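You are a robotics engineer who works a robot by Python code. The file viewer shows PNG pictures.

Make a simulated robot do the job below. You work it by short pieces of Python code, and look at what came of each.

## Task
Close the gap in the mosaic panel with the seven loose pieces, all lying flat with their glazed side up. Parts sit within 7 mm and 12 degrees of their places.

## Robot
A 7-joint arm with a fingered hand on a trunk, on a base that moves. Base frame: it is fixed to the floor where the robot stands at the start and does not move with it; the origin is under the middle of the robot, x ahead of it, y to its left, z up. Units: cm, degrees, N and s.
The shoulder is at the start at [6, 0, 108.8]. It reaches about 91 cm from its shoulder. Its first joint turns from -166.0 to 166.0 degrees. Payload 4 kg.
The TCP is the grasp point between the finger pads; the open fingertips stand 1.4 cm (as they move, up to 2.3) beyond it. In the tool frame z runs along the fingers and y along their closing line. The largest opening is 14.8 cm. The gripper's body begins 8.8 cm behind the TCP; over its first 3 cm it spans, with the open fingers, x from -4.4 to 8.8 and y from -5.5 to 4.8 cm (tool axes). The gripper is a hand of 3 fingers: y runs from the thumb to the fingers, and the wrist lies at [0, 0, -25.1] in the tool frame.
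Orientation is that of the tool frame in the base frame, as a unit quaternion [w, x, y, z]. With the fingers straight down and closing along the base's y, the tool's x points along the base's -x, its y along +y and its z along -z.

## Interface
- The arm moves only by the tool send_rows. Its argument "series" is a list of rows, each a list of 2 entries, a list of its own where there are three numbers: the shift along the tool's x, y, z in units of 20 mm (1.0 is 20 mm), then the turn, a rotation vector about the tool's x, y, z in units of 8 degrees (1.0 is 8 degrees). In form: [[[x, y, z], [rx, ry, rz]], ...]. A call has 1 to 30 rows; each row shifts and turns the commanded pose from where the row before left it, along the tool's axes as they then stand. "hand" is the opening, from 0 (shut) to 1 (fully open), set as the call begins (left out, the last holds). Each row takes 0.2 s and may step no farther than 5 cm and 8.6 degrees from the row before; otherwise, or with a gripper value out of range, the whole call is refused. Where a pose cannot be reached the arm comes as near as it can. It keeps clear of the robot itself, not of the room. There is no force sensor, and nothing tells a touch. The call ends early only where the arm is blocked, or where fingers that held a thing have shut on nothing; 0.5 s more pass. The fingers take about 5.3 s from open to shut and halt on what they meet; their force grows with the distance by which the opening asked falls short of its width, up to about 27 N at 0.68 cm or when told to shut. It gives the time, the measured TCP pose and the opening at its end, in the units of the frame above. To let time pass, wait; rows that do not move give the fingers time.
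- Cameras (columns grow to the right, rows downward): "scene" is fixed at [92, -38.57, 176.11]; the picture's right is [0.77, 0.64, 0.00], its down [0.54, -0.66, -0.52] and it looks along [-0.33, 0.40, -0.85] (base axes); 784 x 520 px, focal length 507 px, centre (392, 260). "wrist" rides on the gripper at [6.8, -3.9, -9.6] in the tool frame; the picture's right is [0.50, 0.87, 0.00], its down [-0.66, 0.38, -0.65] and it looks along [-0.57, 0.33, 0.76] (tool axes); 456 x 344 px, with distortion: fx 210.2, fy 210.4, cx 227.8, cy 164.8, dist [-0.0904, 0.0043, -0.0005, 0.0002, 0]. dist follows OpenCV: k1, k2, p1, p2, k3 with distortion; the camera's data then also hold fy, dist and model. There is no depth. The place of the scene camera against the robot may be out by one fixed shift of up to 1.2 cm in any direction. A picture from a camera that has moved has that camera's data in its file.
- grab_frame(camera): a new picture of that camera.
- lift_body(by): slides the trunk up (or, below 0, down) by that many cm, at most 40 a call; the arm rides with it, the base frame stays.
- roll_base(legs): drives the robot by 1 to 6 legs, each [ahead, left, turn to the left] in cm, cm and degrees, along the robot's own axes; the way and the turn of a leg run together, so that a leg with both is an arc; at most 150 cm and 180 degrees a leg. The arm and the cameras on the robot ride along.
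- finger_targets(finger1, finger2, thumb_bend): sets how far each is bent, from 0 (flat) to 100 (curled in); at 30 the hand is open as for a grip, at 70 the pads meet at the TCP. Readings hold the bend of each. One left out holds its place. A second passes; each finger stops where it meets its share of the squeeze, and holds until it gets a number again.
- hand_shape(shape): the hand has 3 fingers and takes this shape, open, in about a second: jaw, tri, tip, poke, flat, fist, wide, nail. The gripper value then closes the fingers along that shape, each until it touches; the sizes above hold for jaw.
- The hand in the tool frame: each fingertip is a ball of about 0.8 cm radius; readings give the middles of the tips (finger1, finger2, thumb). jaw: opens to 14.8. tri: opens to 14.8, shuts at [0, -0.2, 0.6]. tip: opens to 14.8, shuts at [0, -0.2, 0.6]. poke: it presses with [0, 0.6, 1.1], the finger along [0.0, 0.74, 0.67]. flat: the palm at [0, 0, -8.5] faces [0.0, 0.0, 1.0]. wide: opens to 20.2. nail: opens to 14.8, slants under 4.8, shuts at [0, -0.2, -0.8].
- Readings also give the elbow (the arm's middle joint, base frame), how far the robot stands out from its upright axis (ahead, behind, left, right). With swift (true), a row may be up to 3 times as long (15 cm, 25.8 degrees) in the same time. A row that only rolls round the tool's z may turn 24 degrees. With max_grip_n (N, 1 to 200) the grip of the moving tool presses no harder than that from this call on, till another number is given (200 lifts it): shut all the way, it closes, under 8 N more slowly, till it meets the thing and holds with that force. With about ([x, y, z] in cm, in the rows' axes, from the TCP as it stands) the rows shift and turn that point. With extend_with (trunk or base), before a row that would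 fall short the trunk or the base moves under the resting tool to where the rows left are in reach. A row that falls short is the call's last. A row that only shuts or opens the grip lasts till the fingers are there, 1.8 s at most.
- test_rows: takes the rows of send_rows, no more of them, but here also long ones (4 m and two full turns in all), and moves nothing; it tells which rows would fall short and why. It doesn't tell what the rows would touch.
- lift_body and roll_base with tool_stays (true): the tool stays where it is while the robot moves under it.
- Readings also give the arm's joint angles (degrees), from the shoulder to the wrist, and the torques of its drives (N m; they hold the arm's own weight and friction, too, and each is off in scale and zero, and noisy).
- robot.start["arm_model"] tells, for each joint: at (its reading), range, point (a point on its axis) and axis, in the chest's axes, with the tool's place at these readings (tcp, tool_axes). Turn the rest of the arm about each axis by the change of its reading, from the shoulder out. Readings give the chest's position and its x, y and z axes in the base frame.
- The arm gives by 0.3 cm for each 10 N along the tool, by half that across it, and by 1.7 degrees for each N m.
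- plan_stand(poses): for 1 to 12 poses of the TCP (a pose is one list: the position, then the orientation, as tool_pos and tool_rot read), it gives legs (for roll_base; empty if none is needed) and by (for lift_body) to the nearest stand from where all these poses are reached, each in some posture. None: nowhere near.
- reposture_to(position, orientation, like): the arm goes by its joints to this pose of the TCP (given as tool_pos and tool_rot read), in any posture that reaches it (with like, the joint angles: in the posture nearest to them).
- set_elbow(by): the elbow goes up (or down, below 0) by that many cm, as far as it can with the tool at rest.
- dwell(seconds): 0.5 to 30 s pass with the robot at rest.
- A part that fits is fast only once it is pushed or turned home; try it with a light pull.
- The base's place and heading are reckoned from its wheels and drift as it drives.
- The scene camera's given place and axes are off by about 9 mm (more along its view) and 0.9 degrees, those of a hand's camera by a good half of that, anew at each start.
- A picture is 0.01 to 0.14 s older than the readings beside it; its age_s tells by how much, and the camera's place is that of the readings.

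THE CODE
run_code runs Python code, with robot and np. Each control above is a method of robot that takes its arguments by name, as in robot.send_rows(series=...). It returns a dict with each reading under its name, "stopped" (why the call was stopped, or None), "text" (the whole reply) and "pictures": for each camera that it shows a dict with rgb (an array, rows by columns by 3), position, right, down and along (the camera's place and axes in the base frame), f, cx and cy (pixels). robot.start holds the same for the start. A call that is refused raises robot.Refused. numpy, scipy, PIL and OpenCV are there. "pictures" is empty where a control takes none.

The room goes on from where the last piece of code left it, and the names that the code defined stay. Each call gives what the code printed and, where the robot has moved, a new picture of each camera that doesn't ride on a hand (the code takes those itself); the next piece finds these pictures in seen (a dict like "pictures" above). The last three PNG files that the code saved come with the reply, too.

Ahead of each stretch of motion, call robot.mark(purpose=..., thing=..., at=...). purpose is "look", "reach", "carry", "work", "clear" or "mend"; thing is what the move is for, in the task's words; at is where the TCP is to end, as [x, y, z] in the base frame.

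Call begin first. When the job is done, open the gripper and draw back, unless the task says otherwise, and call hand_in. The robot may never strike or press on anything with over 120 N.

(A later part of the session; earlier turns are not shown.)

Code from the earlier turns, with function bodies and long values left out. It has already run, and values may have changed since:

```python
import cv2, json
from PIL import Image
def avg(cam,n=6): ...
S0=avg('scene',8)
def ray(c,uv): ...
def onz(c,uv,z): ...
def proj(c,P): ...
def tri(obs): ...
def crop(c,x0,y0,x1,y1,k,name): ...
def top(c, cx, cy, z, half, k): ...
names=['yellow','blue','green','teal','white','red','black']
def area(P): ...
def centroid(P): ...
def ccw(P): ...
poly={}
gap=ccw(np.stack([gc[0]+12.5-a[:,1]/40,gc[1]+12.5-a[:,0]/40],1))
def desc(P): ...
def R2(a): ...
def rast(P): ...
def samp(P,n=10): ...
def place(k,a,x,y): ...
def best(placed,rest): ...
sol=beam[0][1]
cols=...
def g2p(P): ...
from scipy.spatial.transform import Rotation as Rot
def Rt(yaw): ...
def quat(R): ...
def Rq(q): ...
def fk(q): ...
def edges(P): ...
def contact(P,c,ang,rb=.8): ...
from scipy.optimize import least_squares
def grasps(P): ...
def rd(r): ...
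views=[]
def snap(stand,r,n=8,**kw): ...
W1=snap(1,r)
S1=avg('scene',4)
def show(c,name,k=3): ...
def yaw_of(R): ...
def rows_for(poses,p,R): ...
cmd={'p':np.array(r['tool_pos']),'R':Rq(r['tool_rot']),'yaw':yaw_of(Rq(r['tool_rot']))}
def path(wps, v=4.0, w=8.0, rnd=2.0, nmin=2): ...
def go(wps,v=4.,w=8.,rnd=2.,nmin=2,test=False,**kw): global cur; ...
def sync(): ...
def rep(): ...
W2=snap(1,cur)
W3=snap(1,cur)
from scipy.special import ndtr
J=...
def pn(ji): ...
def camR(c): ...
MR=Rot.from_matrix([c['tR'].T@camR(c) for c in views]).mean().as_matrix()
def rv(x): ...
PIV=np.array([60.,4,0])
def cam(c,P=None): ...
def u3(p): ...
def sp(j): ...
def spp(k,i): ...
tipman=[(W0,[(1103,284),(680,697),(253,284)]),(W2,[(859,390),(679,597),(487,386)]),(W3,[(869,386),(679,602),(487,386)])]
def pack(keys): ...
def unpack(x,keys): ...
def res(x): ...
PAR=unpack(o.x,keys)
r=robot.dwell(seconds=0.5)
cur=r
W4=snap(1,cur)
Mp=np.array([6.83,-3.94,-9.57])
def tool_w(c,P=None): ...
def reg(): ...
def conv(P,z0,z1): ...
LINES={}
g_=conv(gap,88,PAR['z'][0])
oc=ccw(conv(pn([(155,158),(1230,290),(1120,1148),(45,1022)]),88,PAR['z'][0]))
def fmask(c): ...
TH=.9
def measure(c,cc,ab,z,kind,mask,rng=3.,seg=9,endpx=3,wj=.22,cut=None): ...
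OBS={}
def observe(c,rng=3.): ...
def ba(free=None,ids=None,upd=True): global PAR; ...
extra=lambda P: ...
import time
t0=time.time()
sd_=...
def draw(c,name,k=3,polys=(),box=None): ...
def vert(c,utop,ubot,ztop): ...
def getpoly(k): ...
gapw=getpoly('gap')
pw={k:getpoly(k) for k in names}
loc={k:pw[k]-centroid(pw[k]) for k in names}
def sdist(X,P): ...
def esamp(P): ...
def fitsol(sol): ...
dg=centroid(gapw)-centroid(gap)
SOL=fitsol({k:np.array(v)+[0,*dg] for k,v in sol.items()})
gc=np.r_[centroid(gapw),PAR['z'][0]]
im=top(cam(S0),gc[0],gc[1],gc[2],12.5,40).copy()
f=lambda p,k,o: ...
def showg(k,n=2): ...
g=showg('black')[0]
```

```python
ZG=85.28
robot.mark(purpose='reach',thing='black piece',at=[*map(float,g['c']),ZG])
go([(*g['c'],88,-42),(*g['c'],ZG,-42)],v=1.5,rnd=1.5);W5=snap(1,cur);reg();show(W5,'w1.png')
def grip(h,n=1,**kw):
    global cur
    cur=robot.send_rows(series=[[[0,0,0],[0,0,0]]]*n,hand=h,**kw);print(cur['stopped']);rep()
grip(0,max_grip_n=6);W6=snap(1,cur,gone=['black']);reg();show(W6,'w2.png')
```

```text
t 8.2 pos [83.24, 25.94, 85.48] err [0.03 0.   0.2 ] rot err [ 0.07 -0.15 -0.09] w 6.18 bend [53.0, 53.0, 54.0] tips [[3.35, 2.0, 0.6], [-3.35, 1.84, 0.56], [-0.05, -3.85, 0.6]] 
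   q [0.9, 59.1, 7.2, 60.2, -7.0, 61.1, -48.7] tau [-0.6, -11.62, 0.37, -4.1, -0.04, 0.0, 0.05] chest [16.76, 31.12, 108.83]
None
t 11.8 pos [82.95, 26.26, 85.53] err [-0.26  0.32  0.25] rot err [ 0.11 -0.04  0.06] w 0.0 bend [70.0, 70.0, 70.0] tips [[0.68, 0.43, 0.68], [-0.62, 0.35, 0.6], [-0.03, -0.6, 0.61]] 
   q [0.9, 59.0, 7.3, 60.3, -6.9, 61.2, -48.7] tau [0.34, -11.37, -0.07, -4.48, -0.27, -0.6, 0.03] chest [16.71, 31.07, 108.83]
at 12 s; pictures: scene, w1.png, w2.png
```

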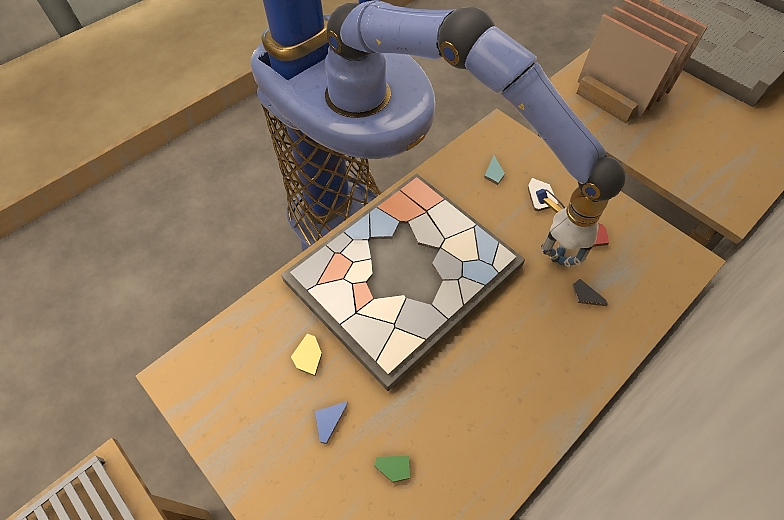

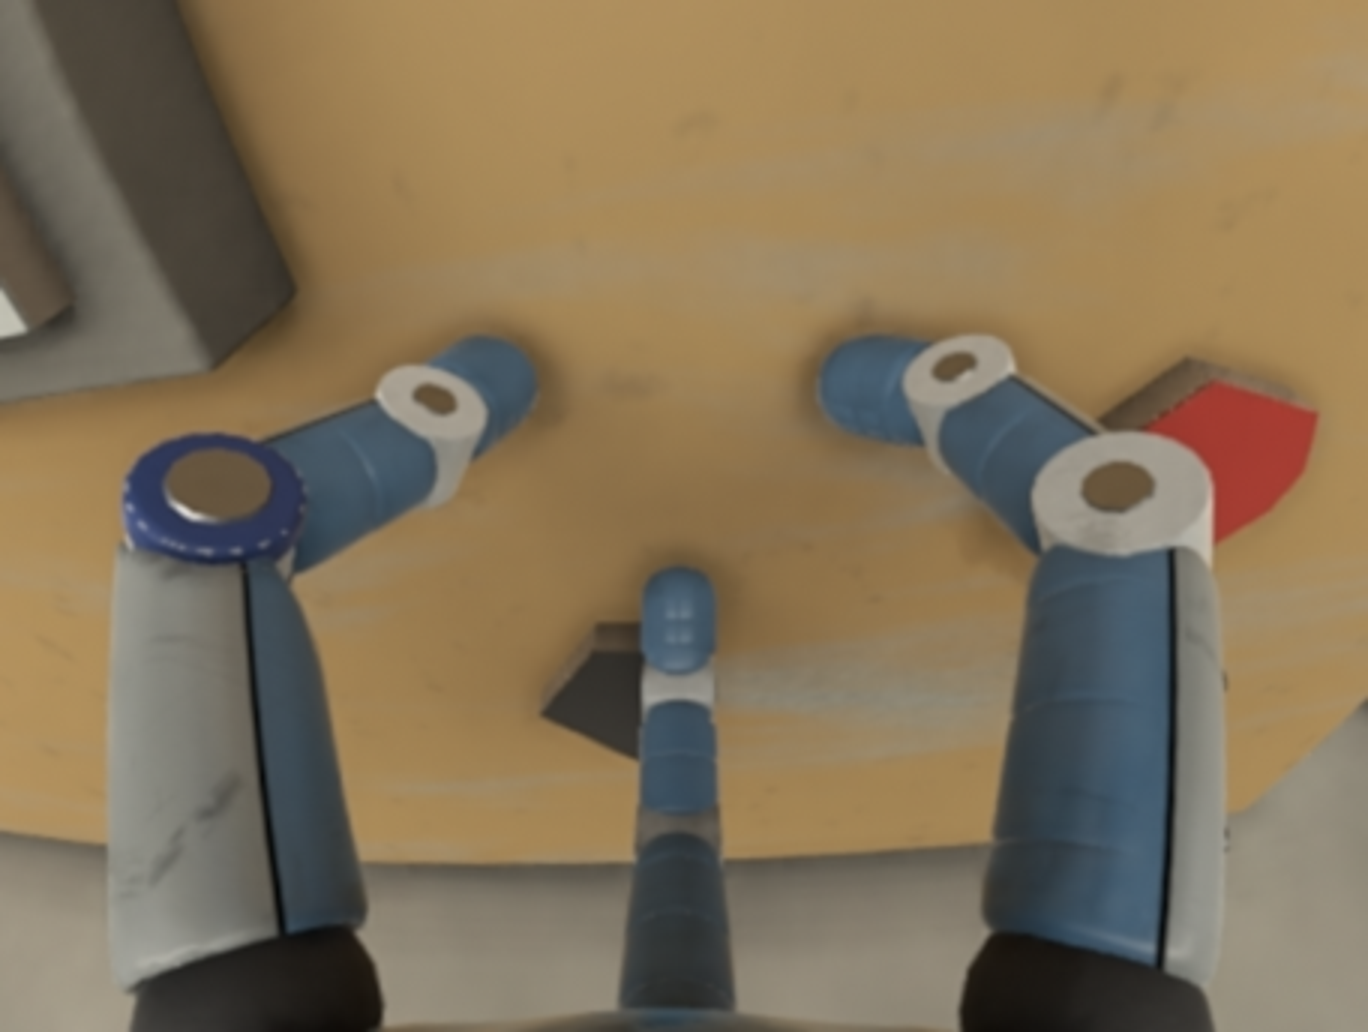

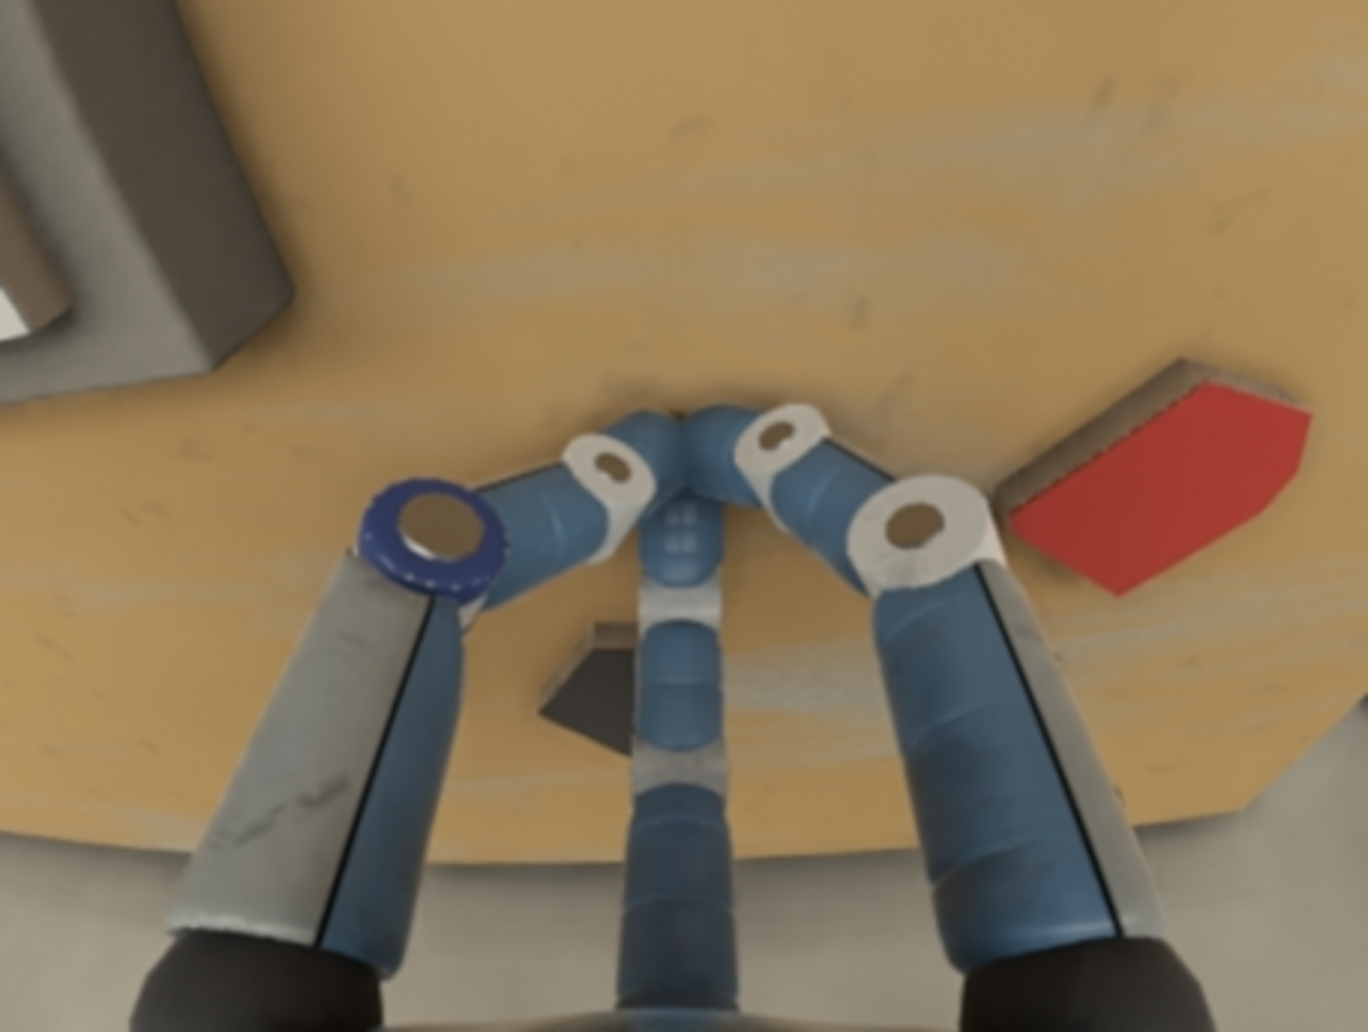

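```python
S5=avg('scene',6);S5['id']='S5'
W5['gone']=['black']
for c in (W5,W6): observe(c,4)
rm,sd_=ba();print(rm)
for k in PAR: print(k,PAR[k],sd_[k])
d=np.abs(S5['rgb'].astype(int)-S0['rgb']).max(2);Image.fromarray(np.clip(d*4,0,255).astype(np.uint8)).resize((1176,780)).save('d.png')
c_=onz(cam(S5),[590,292],PAR['z'][1])[0];print(c_)
Image.fromarray(np.hstack([top(cam(S5),c_[0],c_[1],PAR['z'][1],6,40),top(cam(W5),c_[0],c_[1],PAR['z'][1],6,40)])).save('a.png')
tb=onz(cam(S5),[[136,376],[497,109]],83.8);print(tb);tt=(tb[1]-tb[0])[:2];tt/=np.linalg.norm(tt);tn=np.array([tt[1],-tt[0]])
nt=lambda p:np.array([(np.array(p)[:2]-tb[0,:2])@tn,(np.array(p)[:2]-tb[0,:2])@tt])
sh=np.array([16.78,31.1])+6*R2(-6.9)[:,0];print('black',nt(c_),'shoulder',nt(sh),'green',nt(centroid(pw['green'])),'panel',[nt(p) for p in getpoly('out')],np.linalg.norm(c_[:2]-sh))
crop(S5,240,30,470,250,5,'rob.png')
print(tri([(cam(S1),np.array([420,139])),(cam(W1),u3((1003,203)))]))
```

```text
{'S0': (197, 0.08), 'v0': (110, 0.14), 'v1': (147, 0.08), 'v2': (113, 0.04), 'v3': (46, 0.06), 'v4': (46, 0.07), 'v5': (7, 0.06), 'v6': (12, 0.09)}
m [0.03 0.17 0.32 0.12 0.07 0.06] [0.04 0.04 0.06 0.08 0.09 0.12]
s [ 0.52 -0.57  0.08 -0.39 -0.02  0.39] [0.3  0.26 0.24 0.14 0.14 0.14]
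z [87.73 84.72] [0.08 0.08]
st0 [ 0.03 -0.14 -0.22] [0.13 0.14 0.15]
st1 [0. 0. 0.] [0. 0. 0.]
st2 [0. 0. 0.] [1.5 1.5 1.5]
v0 [ 0.   -0.   -0.01  0.   -0.01 -0.01] [0.06 0.06 0.05 0.08 0.08 0.1 ]
v1 [ 0.01 -0.    0.02 -0.01 -0.01  0.01] [0.05 0.05 0.05 0.07 0.08 0.07]
v2 [ 0.01  0.04  0.01  0.05 -0.03 -0.01] [0.04 0.04 0.04 0.07 0.08 0.07]
v3 [-0.06  0.04 -0.03  0.01  0.04  0.08] [0.03 0.04 0.04 0.09 0.09 0.07]
v4 [-0.03 -0.02  0.01 -0.03 -0.01 -0.03] [0.03 0.04 0.04 0.09 0.09 0.07]
v5 [-0.04  0.03 -0.01 -0.01  0.    0.02] [0.04 0.05 0.05 0.1  0.1  0.1 ]
v6 [ 0.1  -0.09 -0.01 -0.    0.   -0.07] [0.04 0.05 0.05 0.1  0.1  0.1 ]
[92.51 22.84 84.72]
[[ 35.85 -46.82  83.8 ]
 [ 48.    55.89  83.8 ]]
black [48.08 75.83] shoulder [-22.09  75.13] green [44.83 24.02] panel [array([ 3.99, 69.74]), array([ 4.06, 33.73]), array([33.1, 33.7]), array([33.06, 69.74])] 70.17598759122178
(array([40.59, 31.7 , 86.25]), [array([-3.1,  2.6]), array([3.1, 4. ])])
at 12 s; pictures: d.png, a.png, rob.png
```

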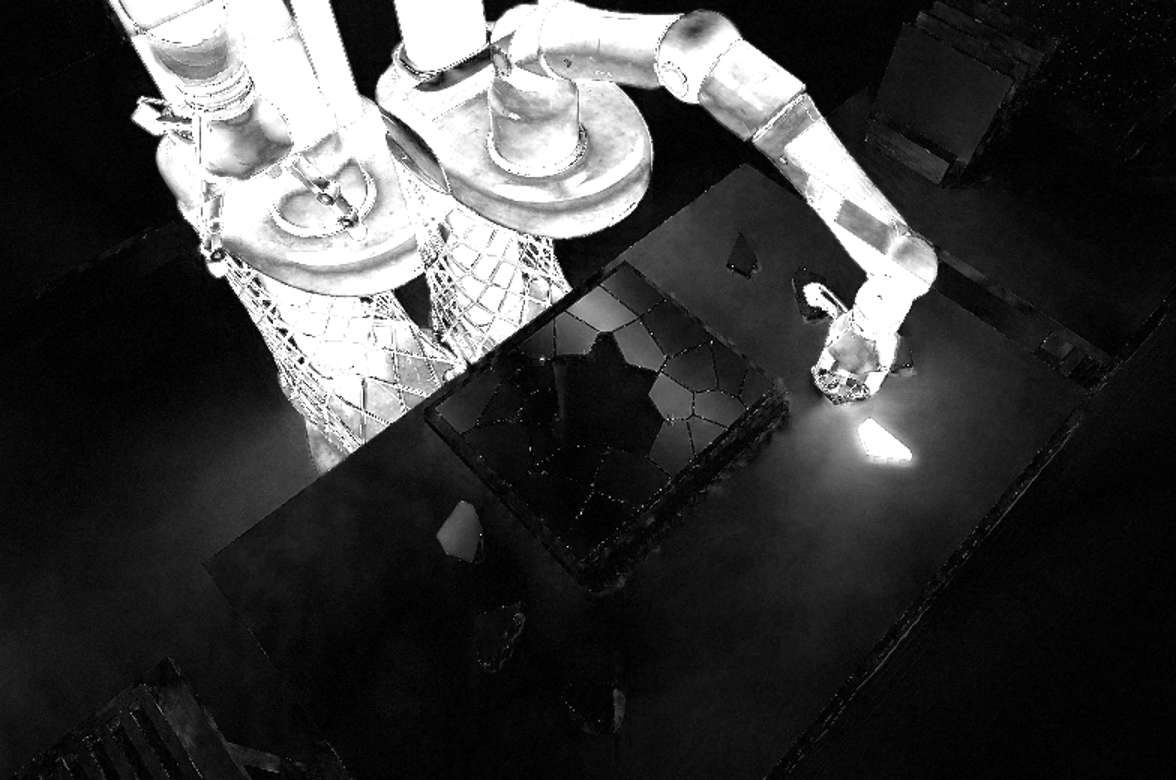

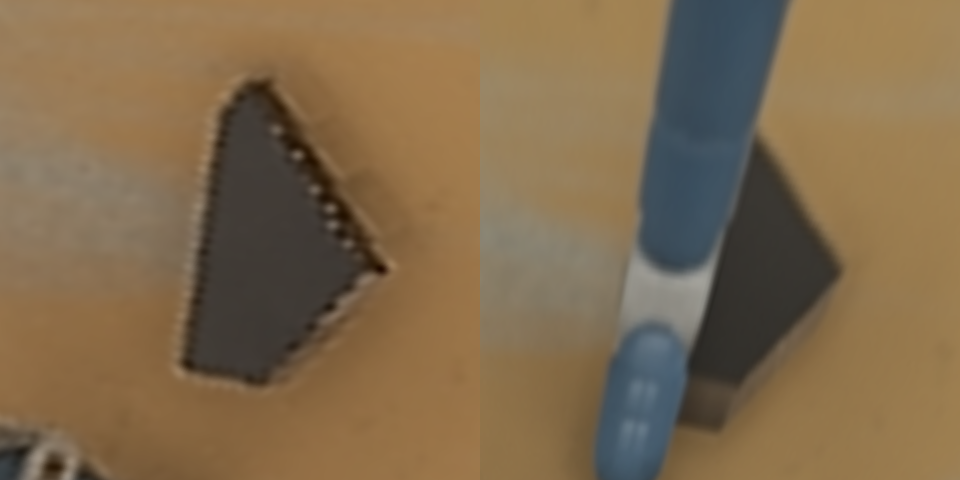

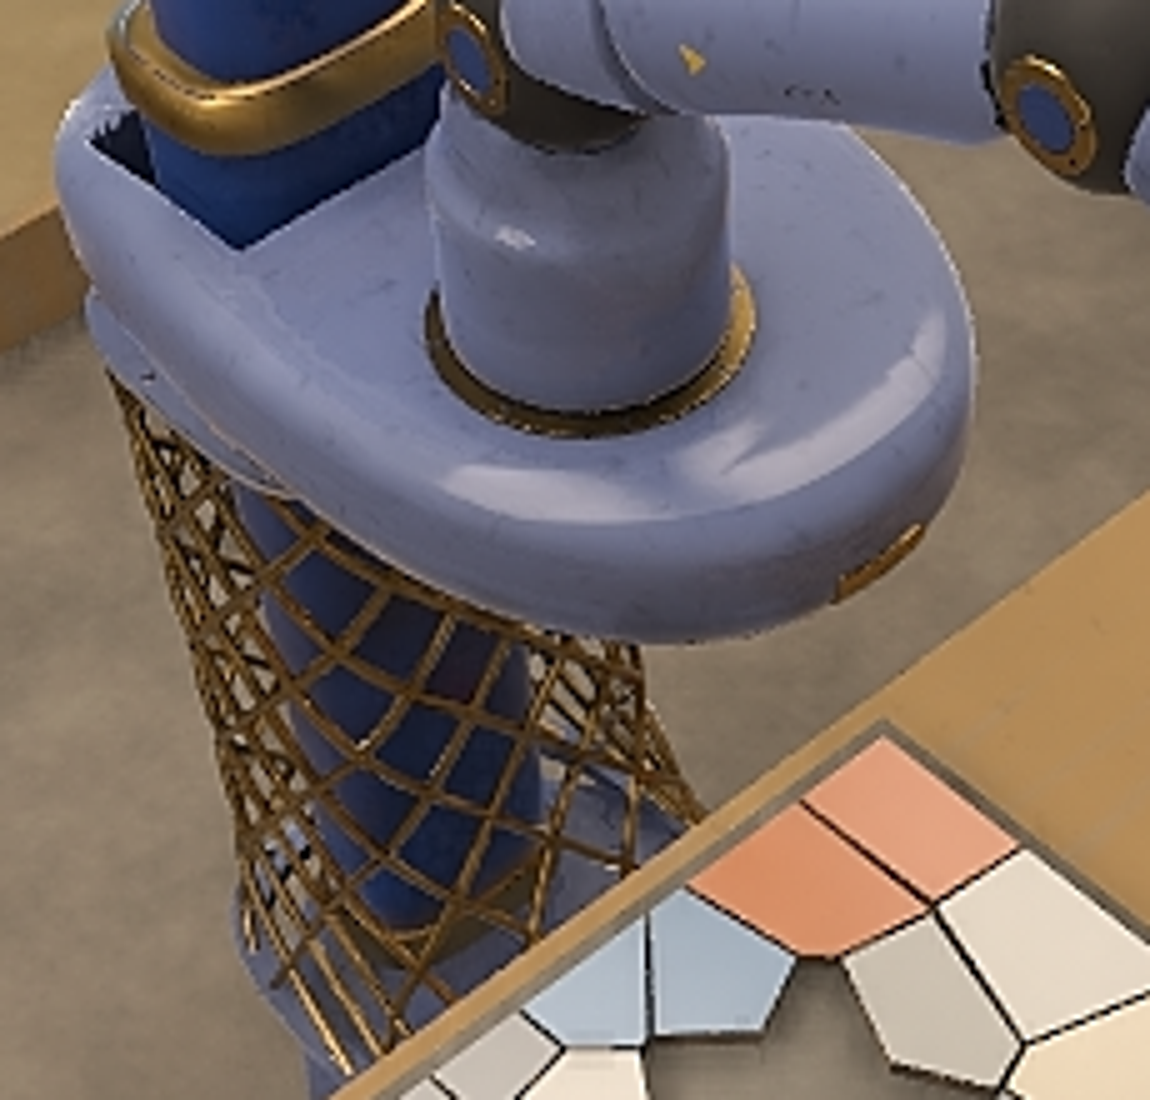

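```python
def pose3(k,x):  # x: angle, x, y, z(top), tilt x, tilt y
    return np.c_[loc[k]@R2(x[0]).T,np.zeros(len(loc[k]))]@rv([x[4],x[5],0]).T+x[1:4]
def fitpose(k,cs,x0,sz=.02,stilt=.05,rngs=(5,3,2),cut=None,verbose=True):
    x=np.array(x0,float);x0=x.copy();cl=[(c,cam(c),fmask(c)) for c in cs]
    for rng in rngs:
        V=pose3(k,x);ob=[]
        for c,cc,mk in cl:
            for i in range(len(V)):
                j=(i+1)%len(V);zm=(V[i,2]+V[j,2])/2
                ab=np.array([cc['position']+(v-cc['position'])*(zm-cc['position'][2])/(v[2]-cc['position'][2]) for v in (V[i],V[j])])[:,:2]
                for u in measure(c,cc,ab,zm,'step',mk,rng if 'dist' in c else min(rng,2.5),seg=6,cut=cut): ob.append((i,j,cc['position'],ray(cc,u)[0],cc['f']))
        I,Jj,O,D,F=[np.array(z) for z in zip(*ob)]
        def res(x):
            V=pose3(k,x);n=np.cross(V[I]-O,V[Jj]-O);n/=np.linalg.norm(n,axis=1,keepdims=True)
            return np.r_[(n*D).sum(1)*F/.3,(x[3]-x0[3])/sz,(x[4:]-x0[4:])/stilt,(x[:3]-x0[:3])/[20,2,2]]
        o=least_squares(res,x,loss='soft_l1');x=o.x
    if verbose: print(k,'pose',x,'n',np.bincount(I,minlength=len(V)),'px',round(np.median(np.abs(o.fun[:-6]))*.45,2),'sd',np.sqrt(np.diag(np.linalg.inv(o.jac.T@o.jac))))
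    return x
pw={k:getpoly(k) for k in names};loc={k:pw[k]-centroid(pw[k]) for k in names}
XB=fitpose('black',[S5,W5,W6],[-20,92.3,22.5,PAR['z'][1],0,0])
GL={'black':dict(c=g['c']-centroid(pw['black']),th=108,r=2.77)}
def gpose(k,x,near):
    c=R2(x[0])@GL[k]['c']+x[1:3];y=GL[k]['th']+x[0]+90;y=near+(y-near+60)%120-60;return c,y
c_,y_=gpose('black',XB,-60);print(c_,y_,np.linalg.norm(c_-sh))
robot.mark(purpose='mend',thing='black piece',at=[*map(float,c_),88.5])
cur=robot.lift_body(by=6.5);print(rd(cur))
if cur['stopped'] is None and cur['chest position'][2]>115:
    cur=robot.roll_base(legs=[[5.4,0,0]]);print(cur['text']);sync()
    W7=snap(2,cur,gone=['black']);reg();show(W7,'w1.png')
```

```text
black pose [-23.88  92.2   22.34  84.71   0.     0.  ] n [ 5  1  8 10  0] px 0.26 sd [0.68 0.03 0.02 0.02 0.05 0.05]
[91.95 21.89] -65.88045801865377 69.73233210161918
{'stopped': None, 'time_s': 13.2, 'tool_pos': [83.23, 25.99, 91.81], 'tool_rot': [0.0, 0.358, 0.934, 0.0], 'width': 0.0, 'bend': [70.0, 70.0, 70.0], 'fingertips': [[0.68, 0.43, 0.68], [-0.7, 0.46, 0.66], [0.0, -0.61, 0.77]], 'joint angles': [1.0, 59.2, 7.4, 60.4, -7.2, 60.9, -48.6], 'joint torques': [-0.26, -14.39, 0.84, -5.93, 0.04, 0.07, 0.02], 'robot x, y, heading': [16.73, 31.01, -6.9], 'chest position': [16.73, 31.12, 115.21]}
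time_s: 14.7
tool_pos: [88.63, 25.51, 91.78]
tool_rot: [-0.001, 0.357, 0.934, 0.0]
width: 0.0
shape: jaw
bend: [70.0, 70.0, 70.0]
fingertips: [[0.75, 0.47, 0.58], [-0.7, 0.46, 0.66], [-0.03, -0.58, 0.63]]
joint angles: [1.0, 59.2, 7.4, 60.3, -7.2, 61.0, -48.6]
joint torques: [-0.14, -14.34, 0.69, -5.33, 0.01, -0.07, 0.01]
elbow: [58.61, 26.03, 129.38]
trunk travel left (down, up): [-58.8, 0.2]
robot x, y, heading: [22.03, 30.69, -6.8]
stands out: [72.0, 33.6, 32.5, 32.1]
chest position: [22.05, 30.41, 115.33]
chest axes: [[0.9931, -0.1175, -0.0001], [0.1175, 0.9931, -0.0001], [0.0001, 0.0001, 1.0]]
at 15 s; pictures: scene, w1.png
```

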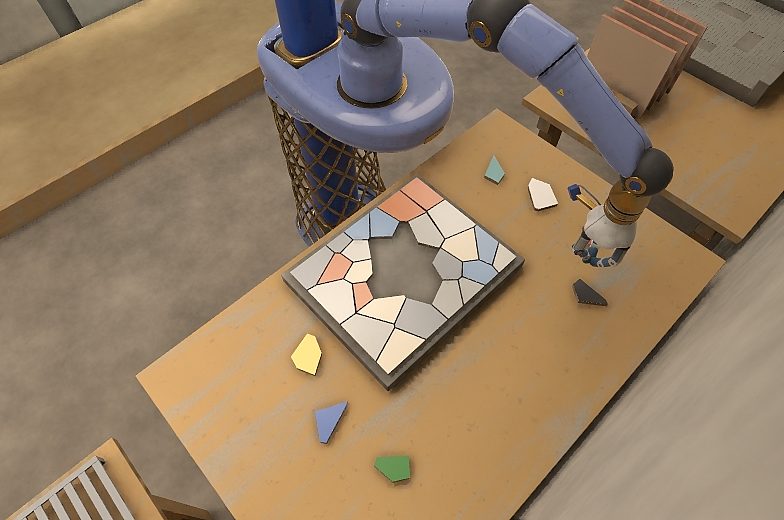

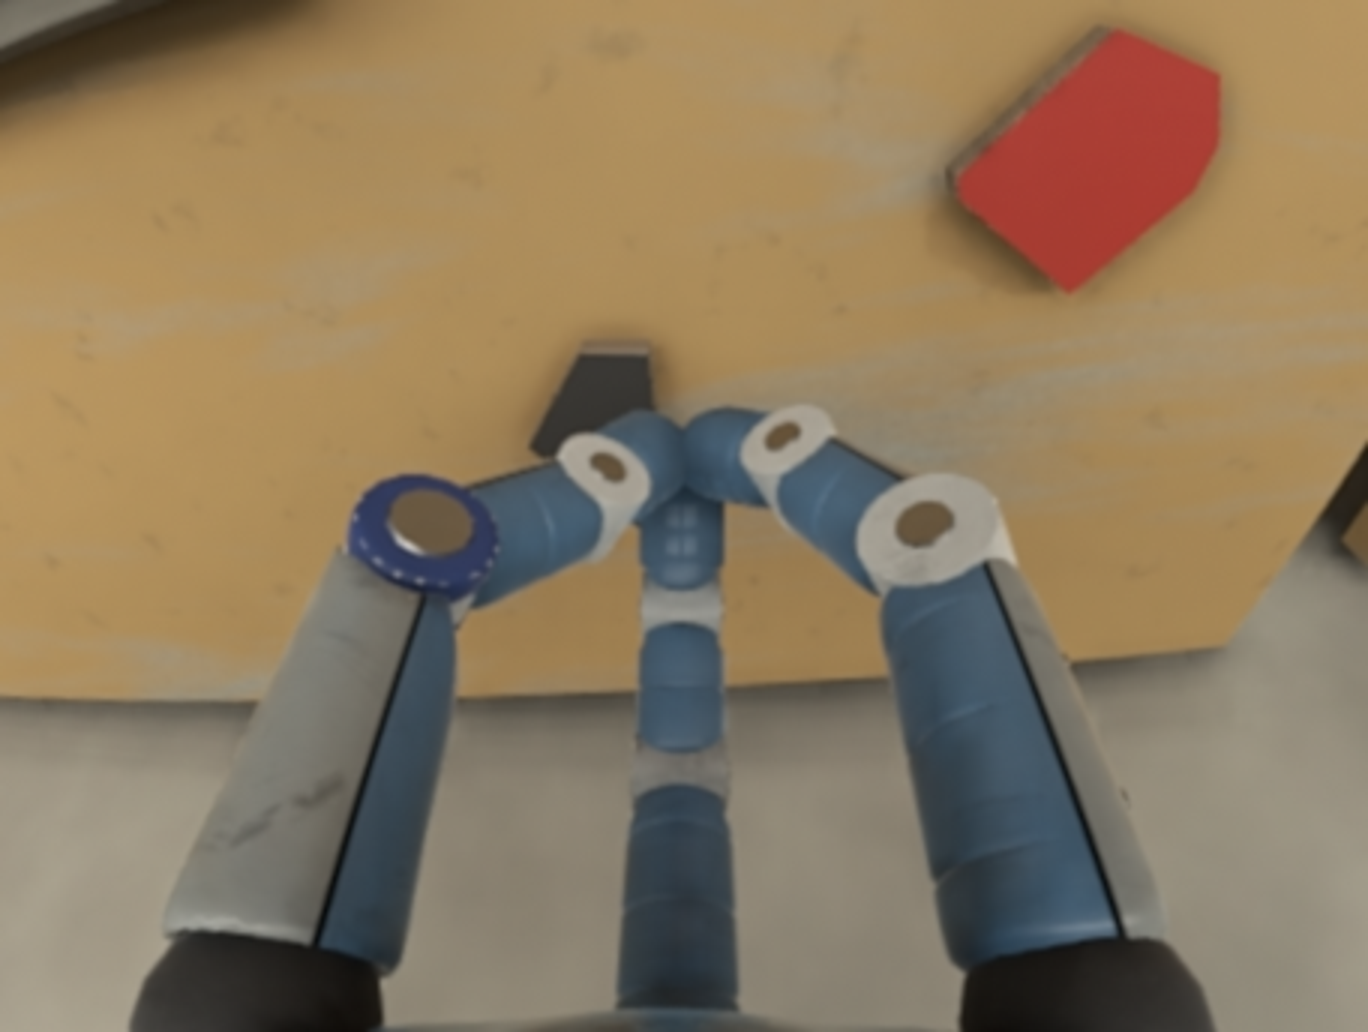

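```python
STAND=2;GONE=['black']
go([(*c_,88.5,y_)],v=1.0,w=3,hand=0.42)
W8=snap(STAND,cur,gone=list(GONE));S8=avg('scene',3);reg()
for c in (W7,W8): observe(c,5)
rm,sd_=ba()
for c in (W7,W8): observe(c,2)
rm,sd_=ba();print(rm,PAR['st2'],sd_['st2'])
pw={k:getpoly(k) for k in names};loc={k:pw[k]-centroid(pw[k]) for k in names}
XB2=fitpose('black',[W8],XB)
draw(W8,'w1.png',polys=[(pose3('black',XB2),(0,255,0))])
```

```text
t 17.0 pos [91.99, 21.81, 88.39] err [ 0.04 -0.08 -0.11] rot err [ 0.    0.   -0.04] w 6.02 bend [53.0, 53.0, 54.0] tips [[3.4, 2.02, 0.62], [-3.4, 1.9, 0.59], [0.05, -3.85, 0.65]] 
   q [1.2, 71.6, 2.8, 40.8, -2.9, 67.7, -30.0] tau [-0.35, -15.53, 0.05, -5.68, -0.02, -0.04, 0.04] chest [22.05, 30.41, 115.33]
{'S0': (197, 0.08), 'v0': (110, 0.14), 'v1': (147, 0.08), 'v2': (113, 0.04), 'v3': (46, 0.06), 'v4': (46, 0.07), 'v5': (7, 0.07), 'v6': (12, 0.05), 'v7': (22, 0.09)} [-0.11 -0.04 -0.21] [0.47 0.38 0.82]
black pose [-24.15  92.11  22.17  84.7    0.     0.  ] n [13  4  7 10  1] px 0.11 sd [0.17 0.01 0.01 0.02 0.05 0.05]
at 17 s; pictures: scene, w1.png
```

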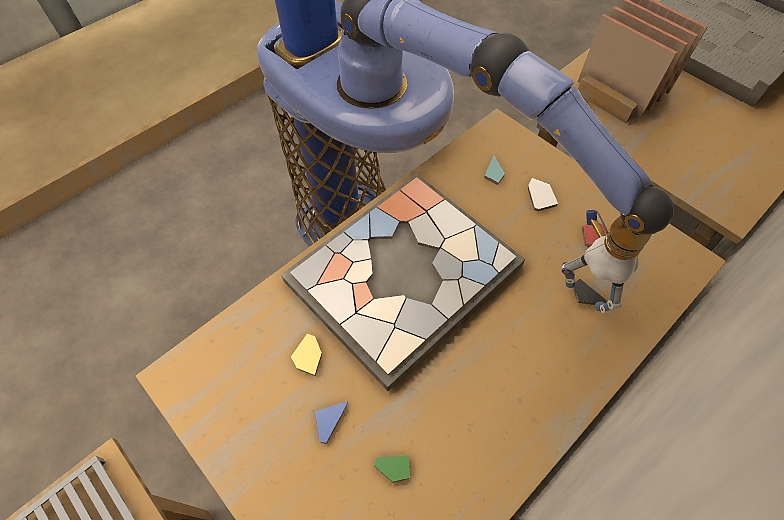

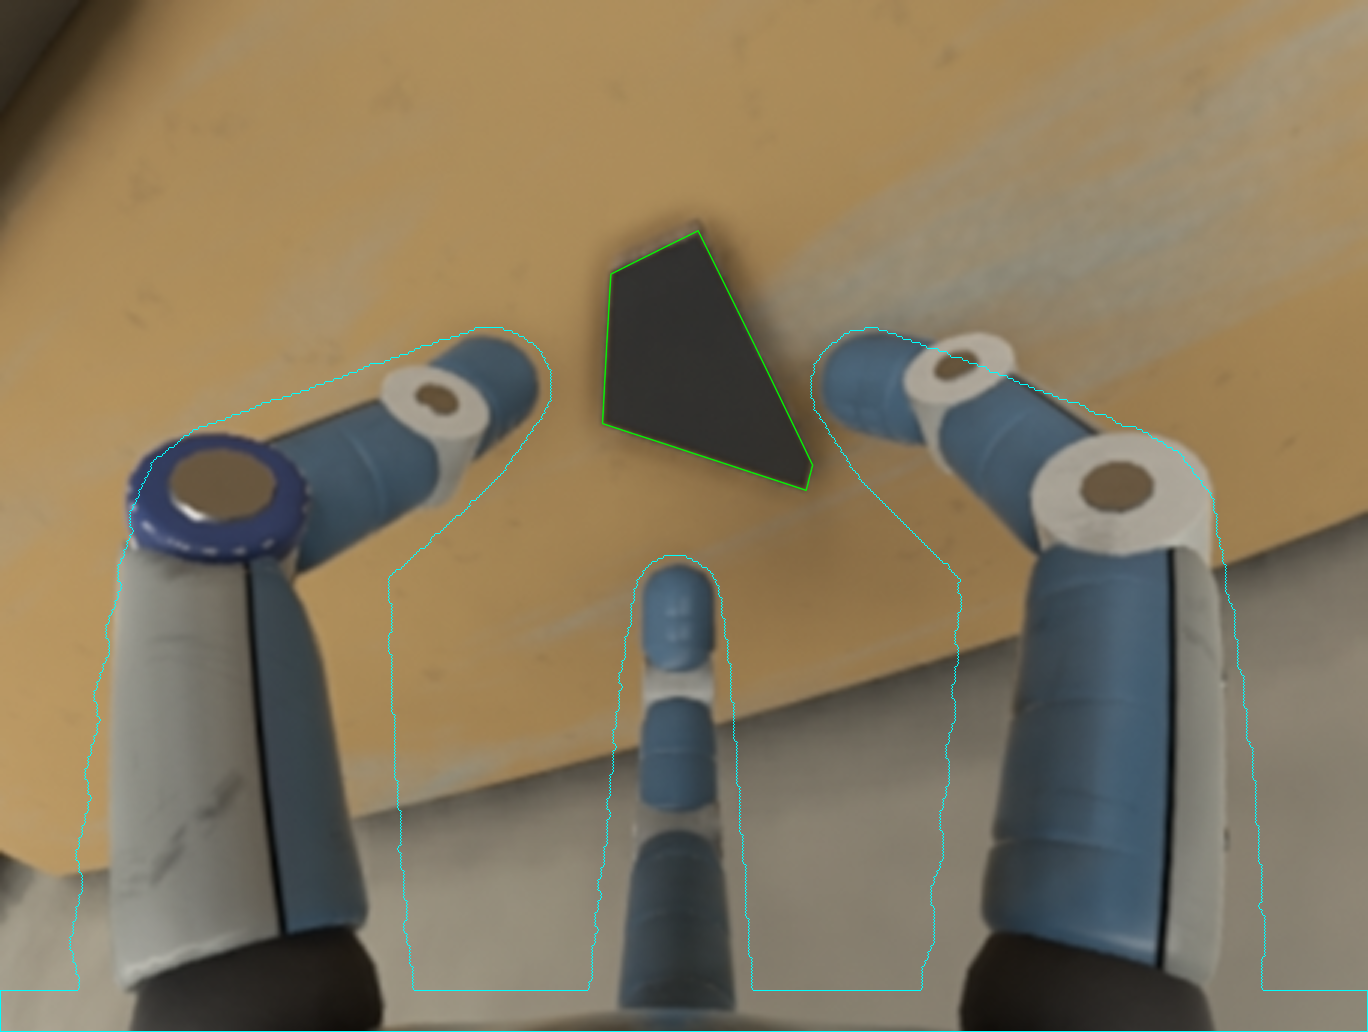

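```python
def w2r(p,yaw):
    st=PAR['st%d'%STAND];q=rv([0,0,-st[2]])@(np.array(p)-PIV-[st[0],st[1],0])+PIV;return np.r_[q,yaw-st[2]]
def look(n=8,**kw):
    c=snap(STAND,cur,n,gone=list(GONE),**kw);reg();return c
c_,y_=gpose('black',XB2,-66);ZG=85.62
go([w2r([*c_,ZG],y_)],v=1.0);W9=look()
x=fitpose('black',[W9],XB2);show(W9,'w1.png')
if np.linalg.norm(x[1:3]-XB2[1:3])<.3:
    grip(0,max_grip_n=6);W10=look();XH=fitpose('black',[W10],x,sz=.2,stilt=5,rngs=(7,4,2));draw(W10,'w2.png',polys=[(pose3('black',XH),(0,255,0))])
```

```text
t 18.3 pos [91.93, 21.79, 85.66] err [ 0.03 -0.1   0.04] rot err [-0.16 -0.03  0.02] w 6.02 bend [53.0, 53.0, 54.0] tips [[3.4, 2.02, 0.62], [-3.4, 1.9, 0.59], [0.05, -3.85, 0.65]] 
   q [1.3, 74.3, 2.8, 40.4, -3.0, 65.3, -30.2] tau [-0.29, -15.5, 0.17, -5.49, 0.01, -0.09, 0.05] chest [22.04, 30.41, 115.33]
black pose [-24.26  92.09  22.27  84.76  -0.01  -0.  ] n [14  5  8 12  1] px 0.19 sd [0.14 0.01 0.01 0.02 0.05 0.05]
None
t 20.0 pos [91.93, 21.81, 85.68] err [ 0.03 -0.08  0.06] rot err [-0.16 -0.03  0.02] w 3.16 bend [58.0, 62.0, 62.0] tips [[2.45, 1.57, 0.66], [-1.88, 1.16, 0.58], [-0.03, -2.33, 0.69]] 
   q [1.3, 74.3, 2.8, 40.5, -3.0, 65.2, -30.2] tau [-0.09, -15.19, 0.35, -5.86, 0.01, 0.04, 0.0] chest [22.03, 30.42, 115.33]
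black pose [-25.32  92.21  22.3   84.89  -0.32   0.35] n [4 5 1 6 1] px 0.2 sd [0.23 0.04 0.02 0.07 0.79 0.57]
at 20 s; pictures: scene, w1.png, w2.png
```

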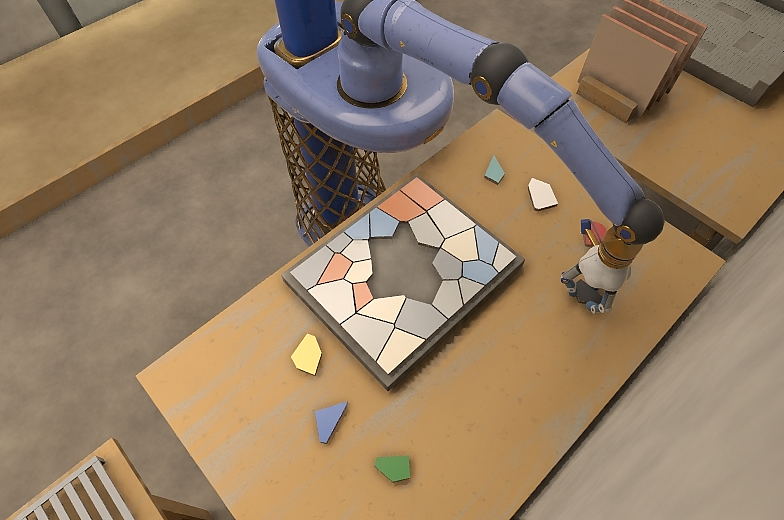

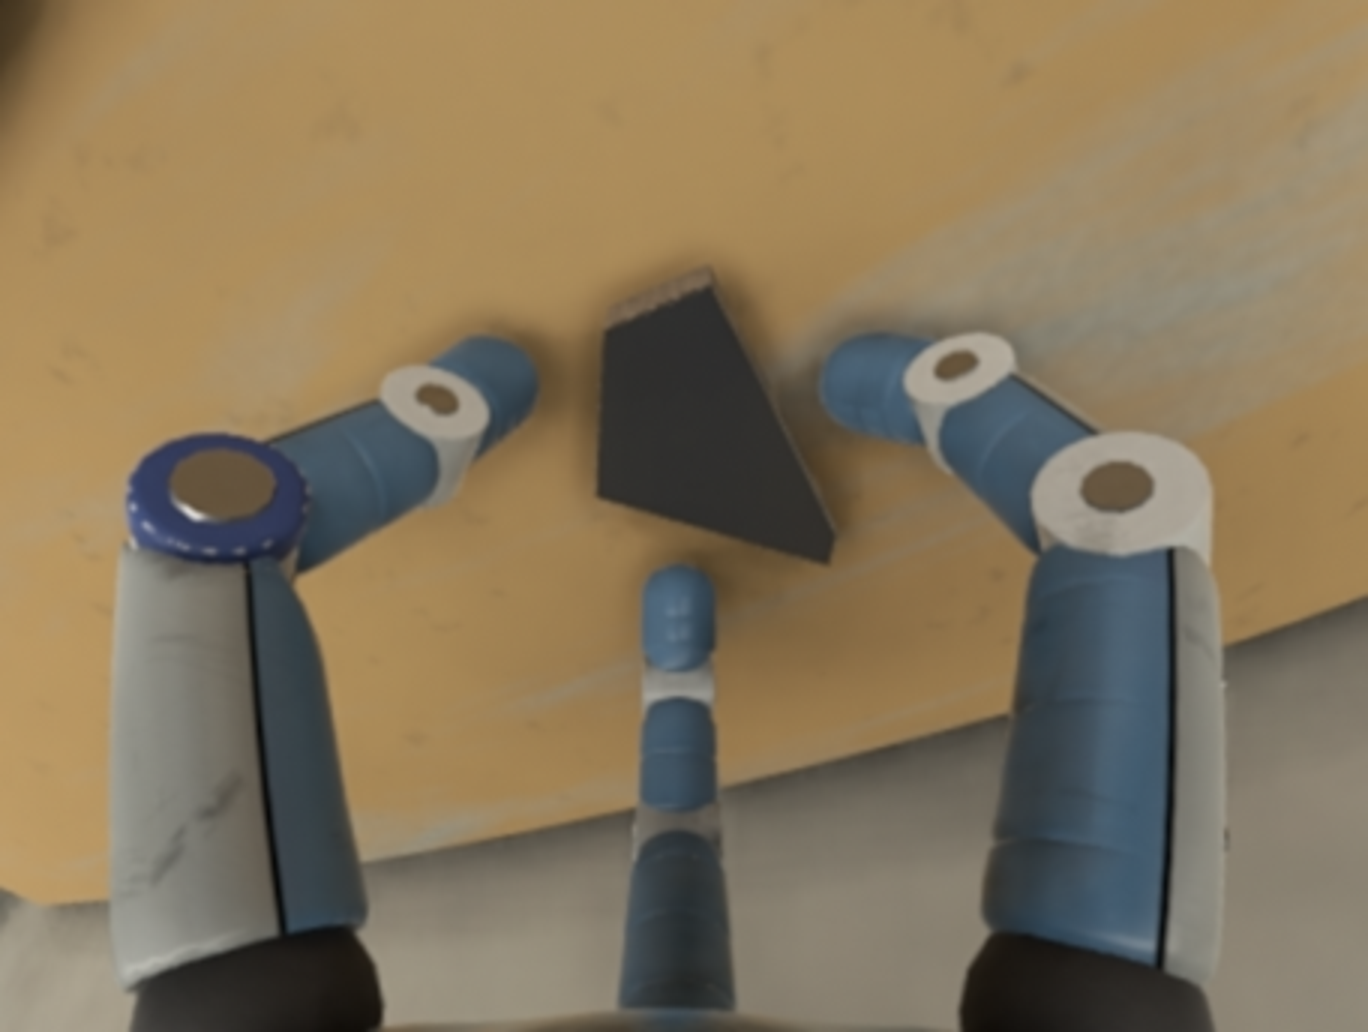

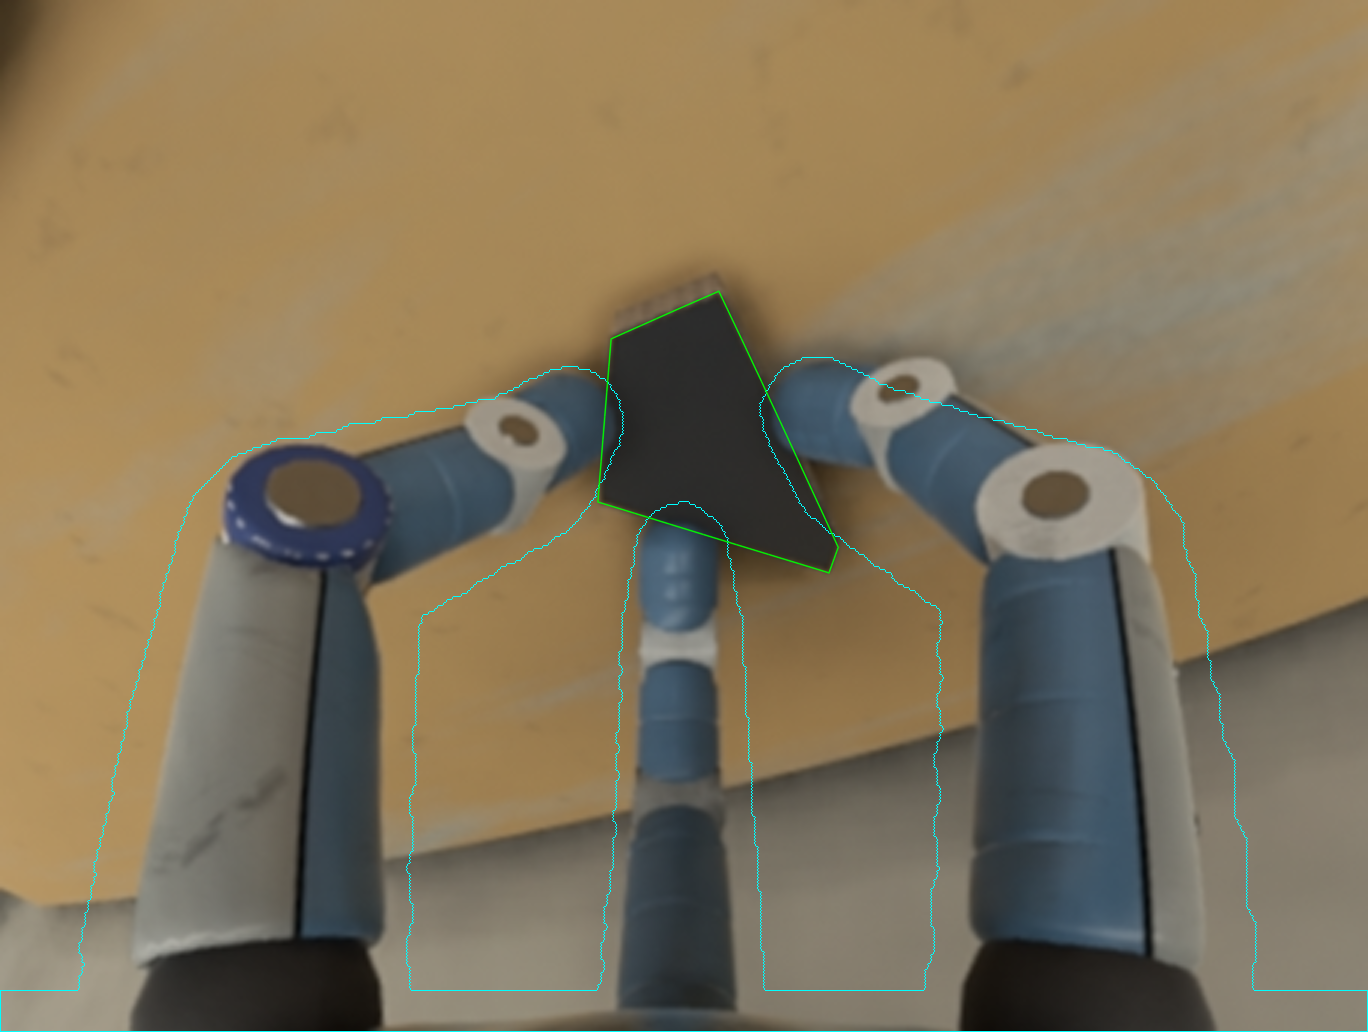

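```python
def relocate(k,x,newviews):
    old=k+'_%d'%len(views)
    for key in [q for q in LINES if q[0]==k]:
        LINES[old,key[1]]=LINES.pop(key)
        for c,o in OBS.values():
            if key in o: o[old,key[1]]=o.pop(key)
    V=pose3(k,x)[:,:2]
    for i in range(len(V)): LINES[k,i]=dict(ab=np.array([V[i],V[(i+1)%len(V)]]),zi=1,kind='step')
    for c in views+[S0]:
        g_=list(c.get('gone',[]))
        if k in g_: g_.append(old)
        else: g_.append(k)
        if any(c is n for n in newviews): g_=[q for q in g_ if q!=k]+[old]
        c['gone']=g_
    GONE.append(old)
relocate('black',XB2,[W5,W6,W7,W8,W9]);S5['gone']=[GONE[-1],'red','white']
for it in range(2):
    for c in (S5,W5,W6,W7,W8,W9): observe(c,3-it)
    rm,sd_=ba()
print(rm,PAR['st2'],PAR['m'],PAR['z'])
def reshape(k,ang=0):
    P=getpoly(k);c0=centroid(P);loc[k]=(P-c0)@R2(-ang).T;return np.r_[ang,c0,PAR['z'][1],0,0]
XB2=reshape('black',XB2[0]);print(area(loc['black']),desc(loc['black']))
fitpose('black',[W9],XB2,sz=.2,stilt=5);PAR[W10['id']]=PAR[W9['id']].copy()
XH=fitpose('black',[W10],XH,sz=.2,stilt=5)
def inhand(c,x):
    p,R=tool_w(c);Q=rv([x[4],x[5],0])@rv([0,0,x[0]]);return R.T@(x[1:4]-p),R.T@Q
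def predict(c,h):
    p,R=tool_w(c);Q=R@h[1];a=np.degrees(np.arctan2(Q[1,0]-Q[0,1],Q[0,0]+Q[1,1]));t=np.degrees(Rot.from_matrix(Q@rv([0,0,-a])).as_rotvec());return np.r_[a,p+R@h[0],t[:2]]
H0=inhand(W10,XH);print(H0[0])
robot.mark(purpose='carry',thing='black piece',at=[60.3,-5.0,89.5])
go([(*(cmd['p']+[-.3,0,2.5]),cmd['yaw'])],v=1.0);W11=look()
x=fitpose('black',[W11],predict(W11,H0),sz=.2,stilt=5);H1=inhand(W11,x);print(H1[0],predict(W11,H0));draw(W11,'w1.png',polys=[(pose3('black',x),(0,255,0))],k=5,box=(130,60,330,230))
```

```text
{'S0': (197, 0.07), 'v0': (110, 0.14), 'v1': (147, 0.11), 'v2': (113, 0.04), 'v3': (46, 0.07), 'v4': (46, 0.07), 'v5': (12, 0.06), 'v6': (18, 0.11), 'v7': (26, 0.11), 'v8': (23, 0.12), 'S5': (185, 0.07), 'v9': (26, 0.11)} [-0.   -0.03 -0.08] [0.04 0.17 0.31 0.14 0.06 0.07] [87.74 84.73]
19.513162933400434 <0:151> 6.5 <1:93> 2.0 <2:122> 3.9 <3:105> 5.7 <4:69> 1.0
black pose [-24.21  92.16  22.34  84.74  -0.1    0.03] n [14  5  8 12  1] px 0.12 sd [0.16 0.02 0.01 0.03 0.52 0.31]
black pose [-24.99  92.3   22.38  84.86  -0.11   0.09] n [4 5 1 7 1] px 0.13 sd [0.23 0.04 0.02 0.07 0.74 0.54]
[0.49 0.57 0.75]
t 21.5 pos [91.54, 21.87, 88.18] err [-0.06 -0.02  0.06] rot err [-0.16 -0.03  0.02] w 3.3 bend [59.0, 63.0, 62.0] tips [[2.45, 1.57, 0.66], [-1.94, 1.07, 0.57], [-0.03, -2.33, 0.69]] 
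   q [1.3, 70.5, 2.8, 43.7, -3.0, 65.7, -30.1] tau [0.0, -14.85, 0.27, -6.07, 0.03, 0.13, -0.02] chest [22.04, 30.41, 115.33]
black pose [-24.76  91.9   22.51  87.33  -1.56  -0.67] n [4 5 1 6 1] px 0.04 sd [0.22 0.04 0.02 0.06 0.81 0.54]
[0.49 0.58 0.76] [-25.05  91.9   22.5   87.34  -0.1    0.07]
at 21 s; pictures: scene, w1.png
```

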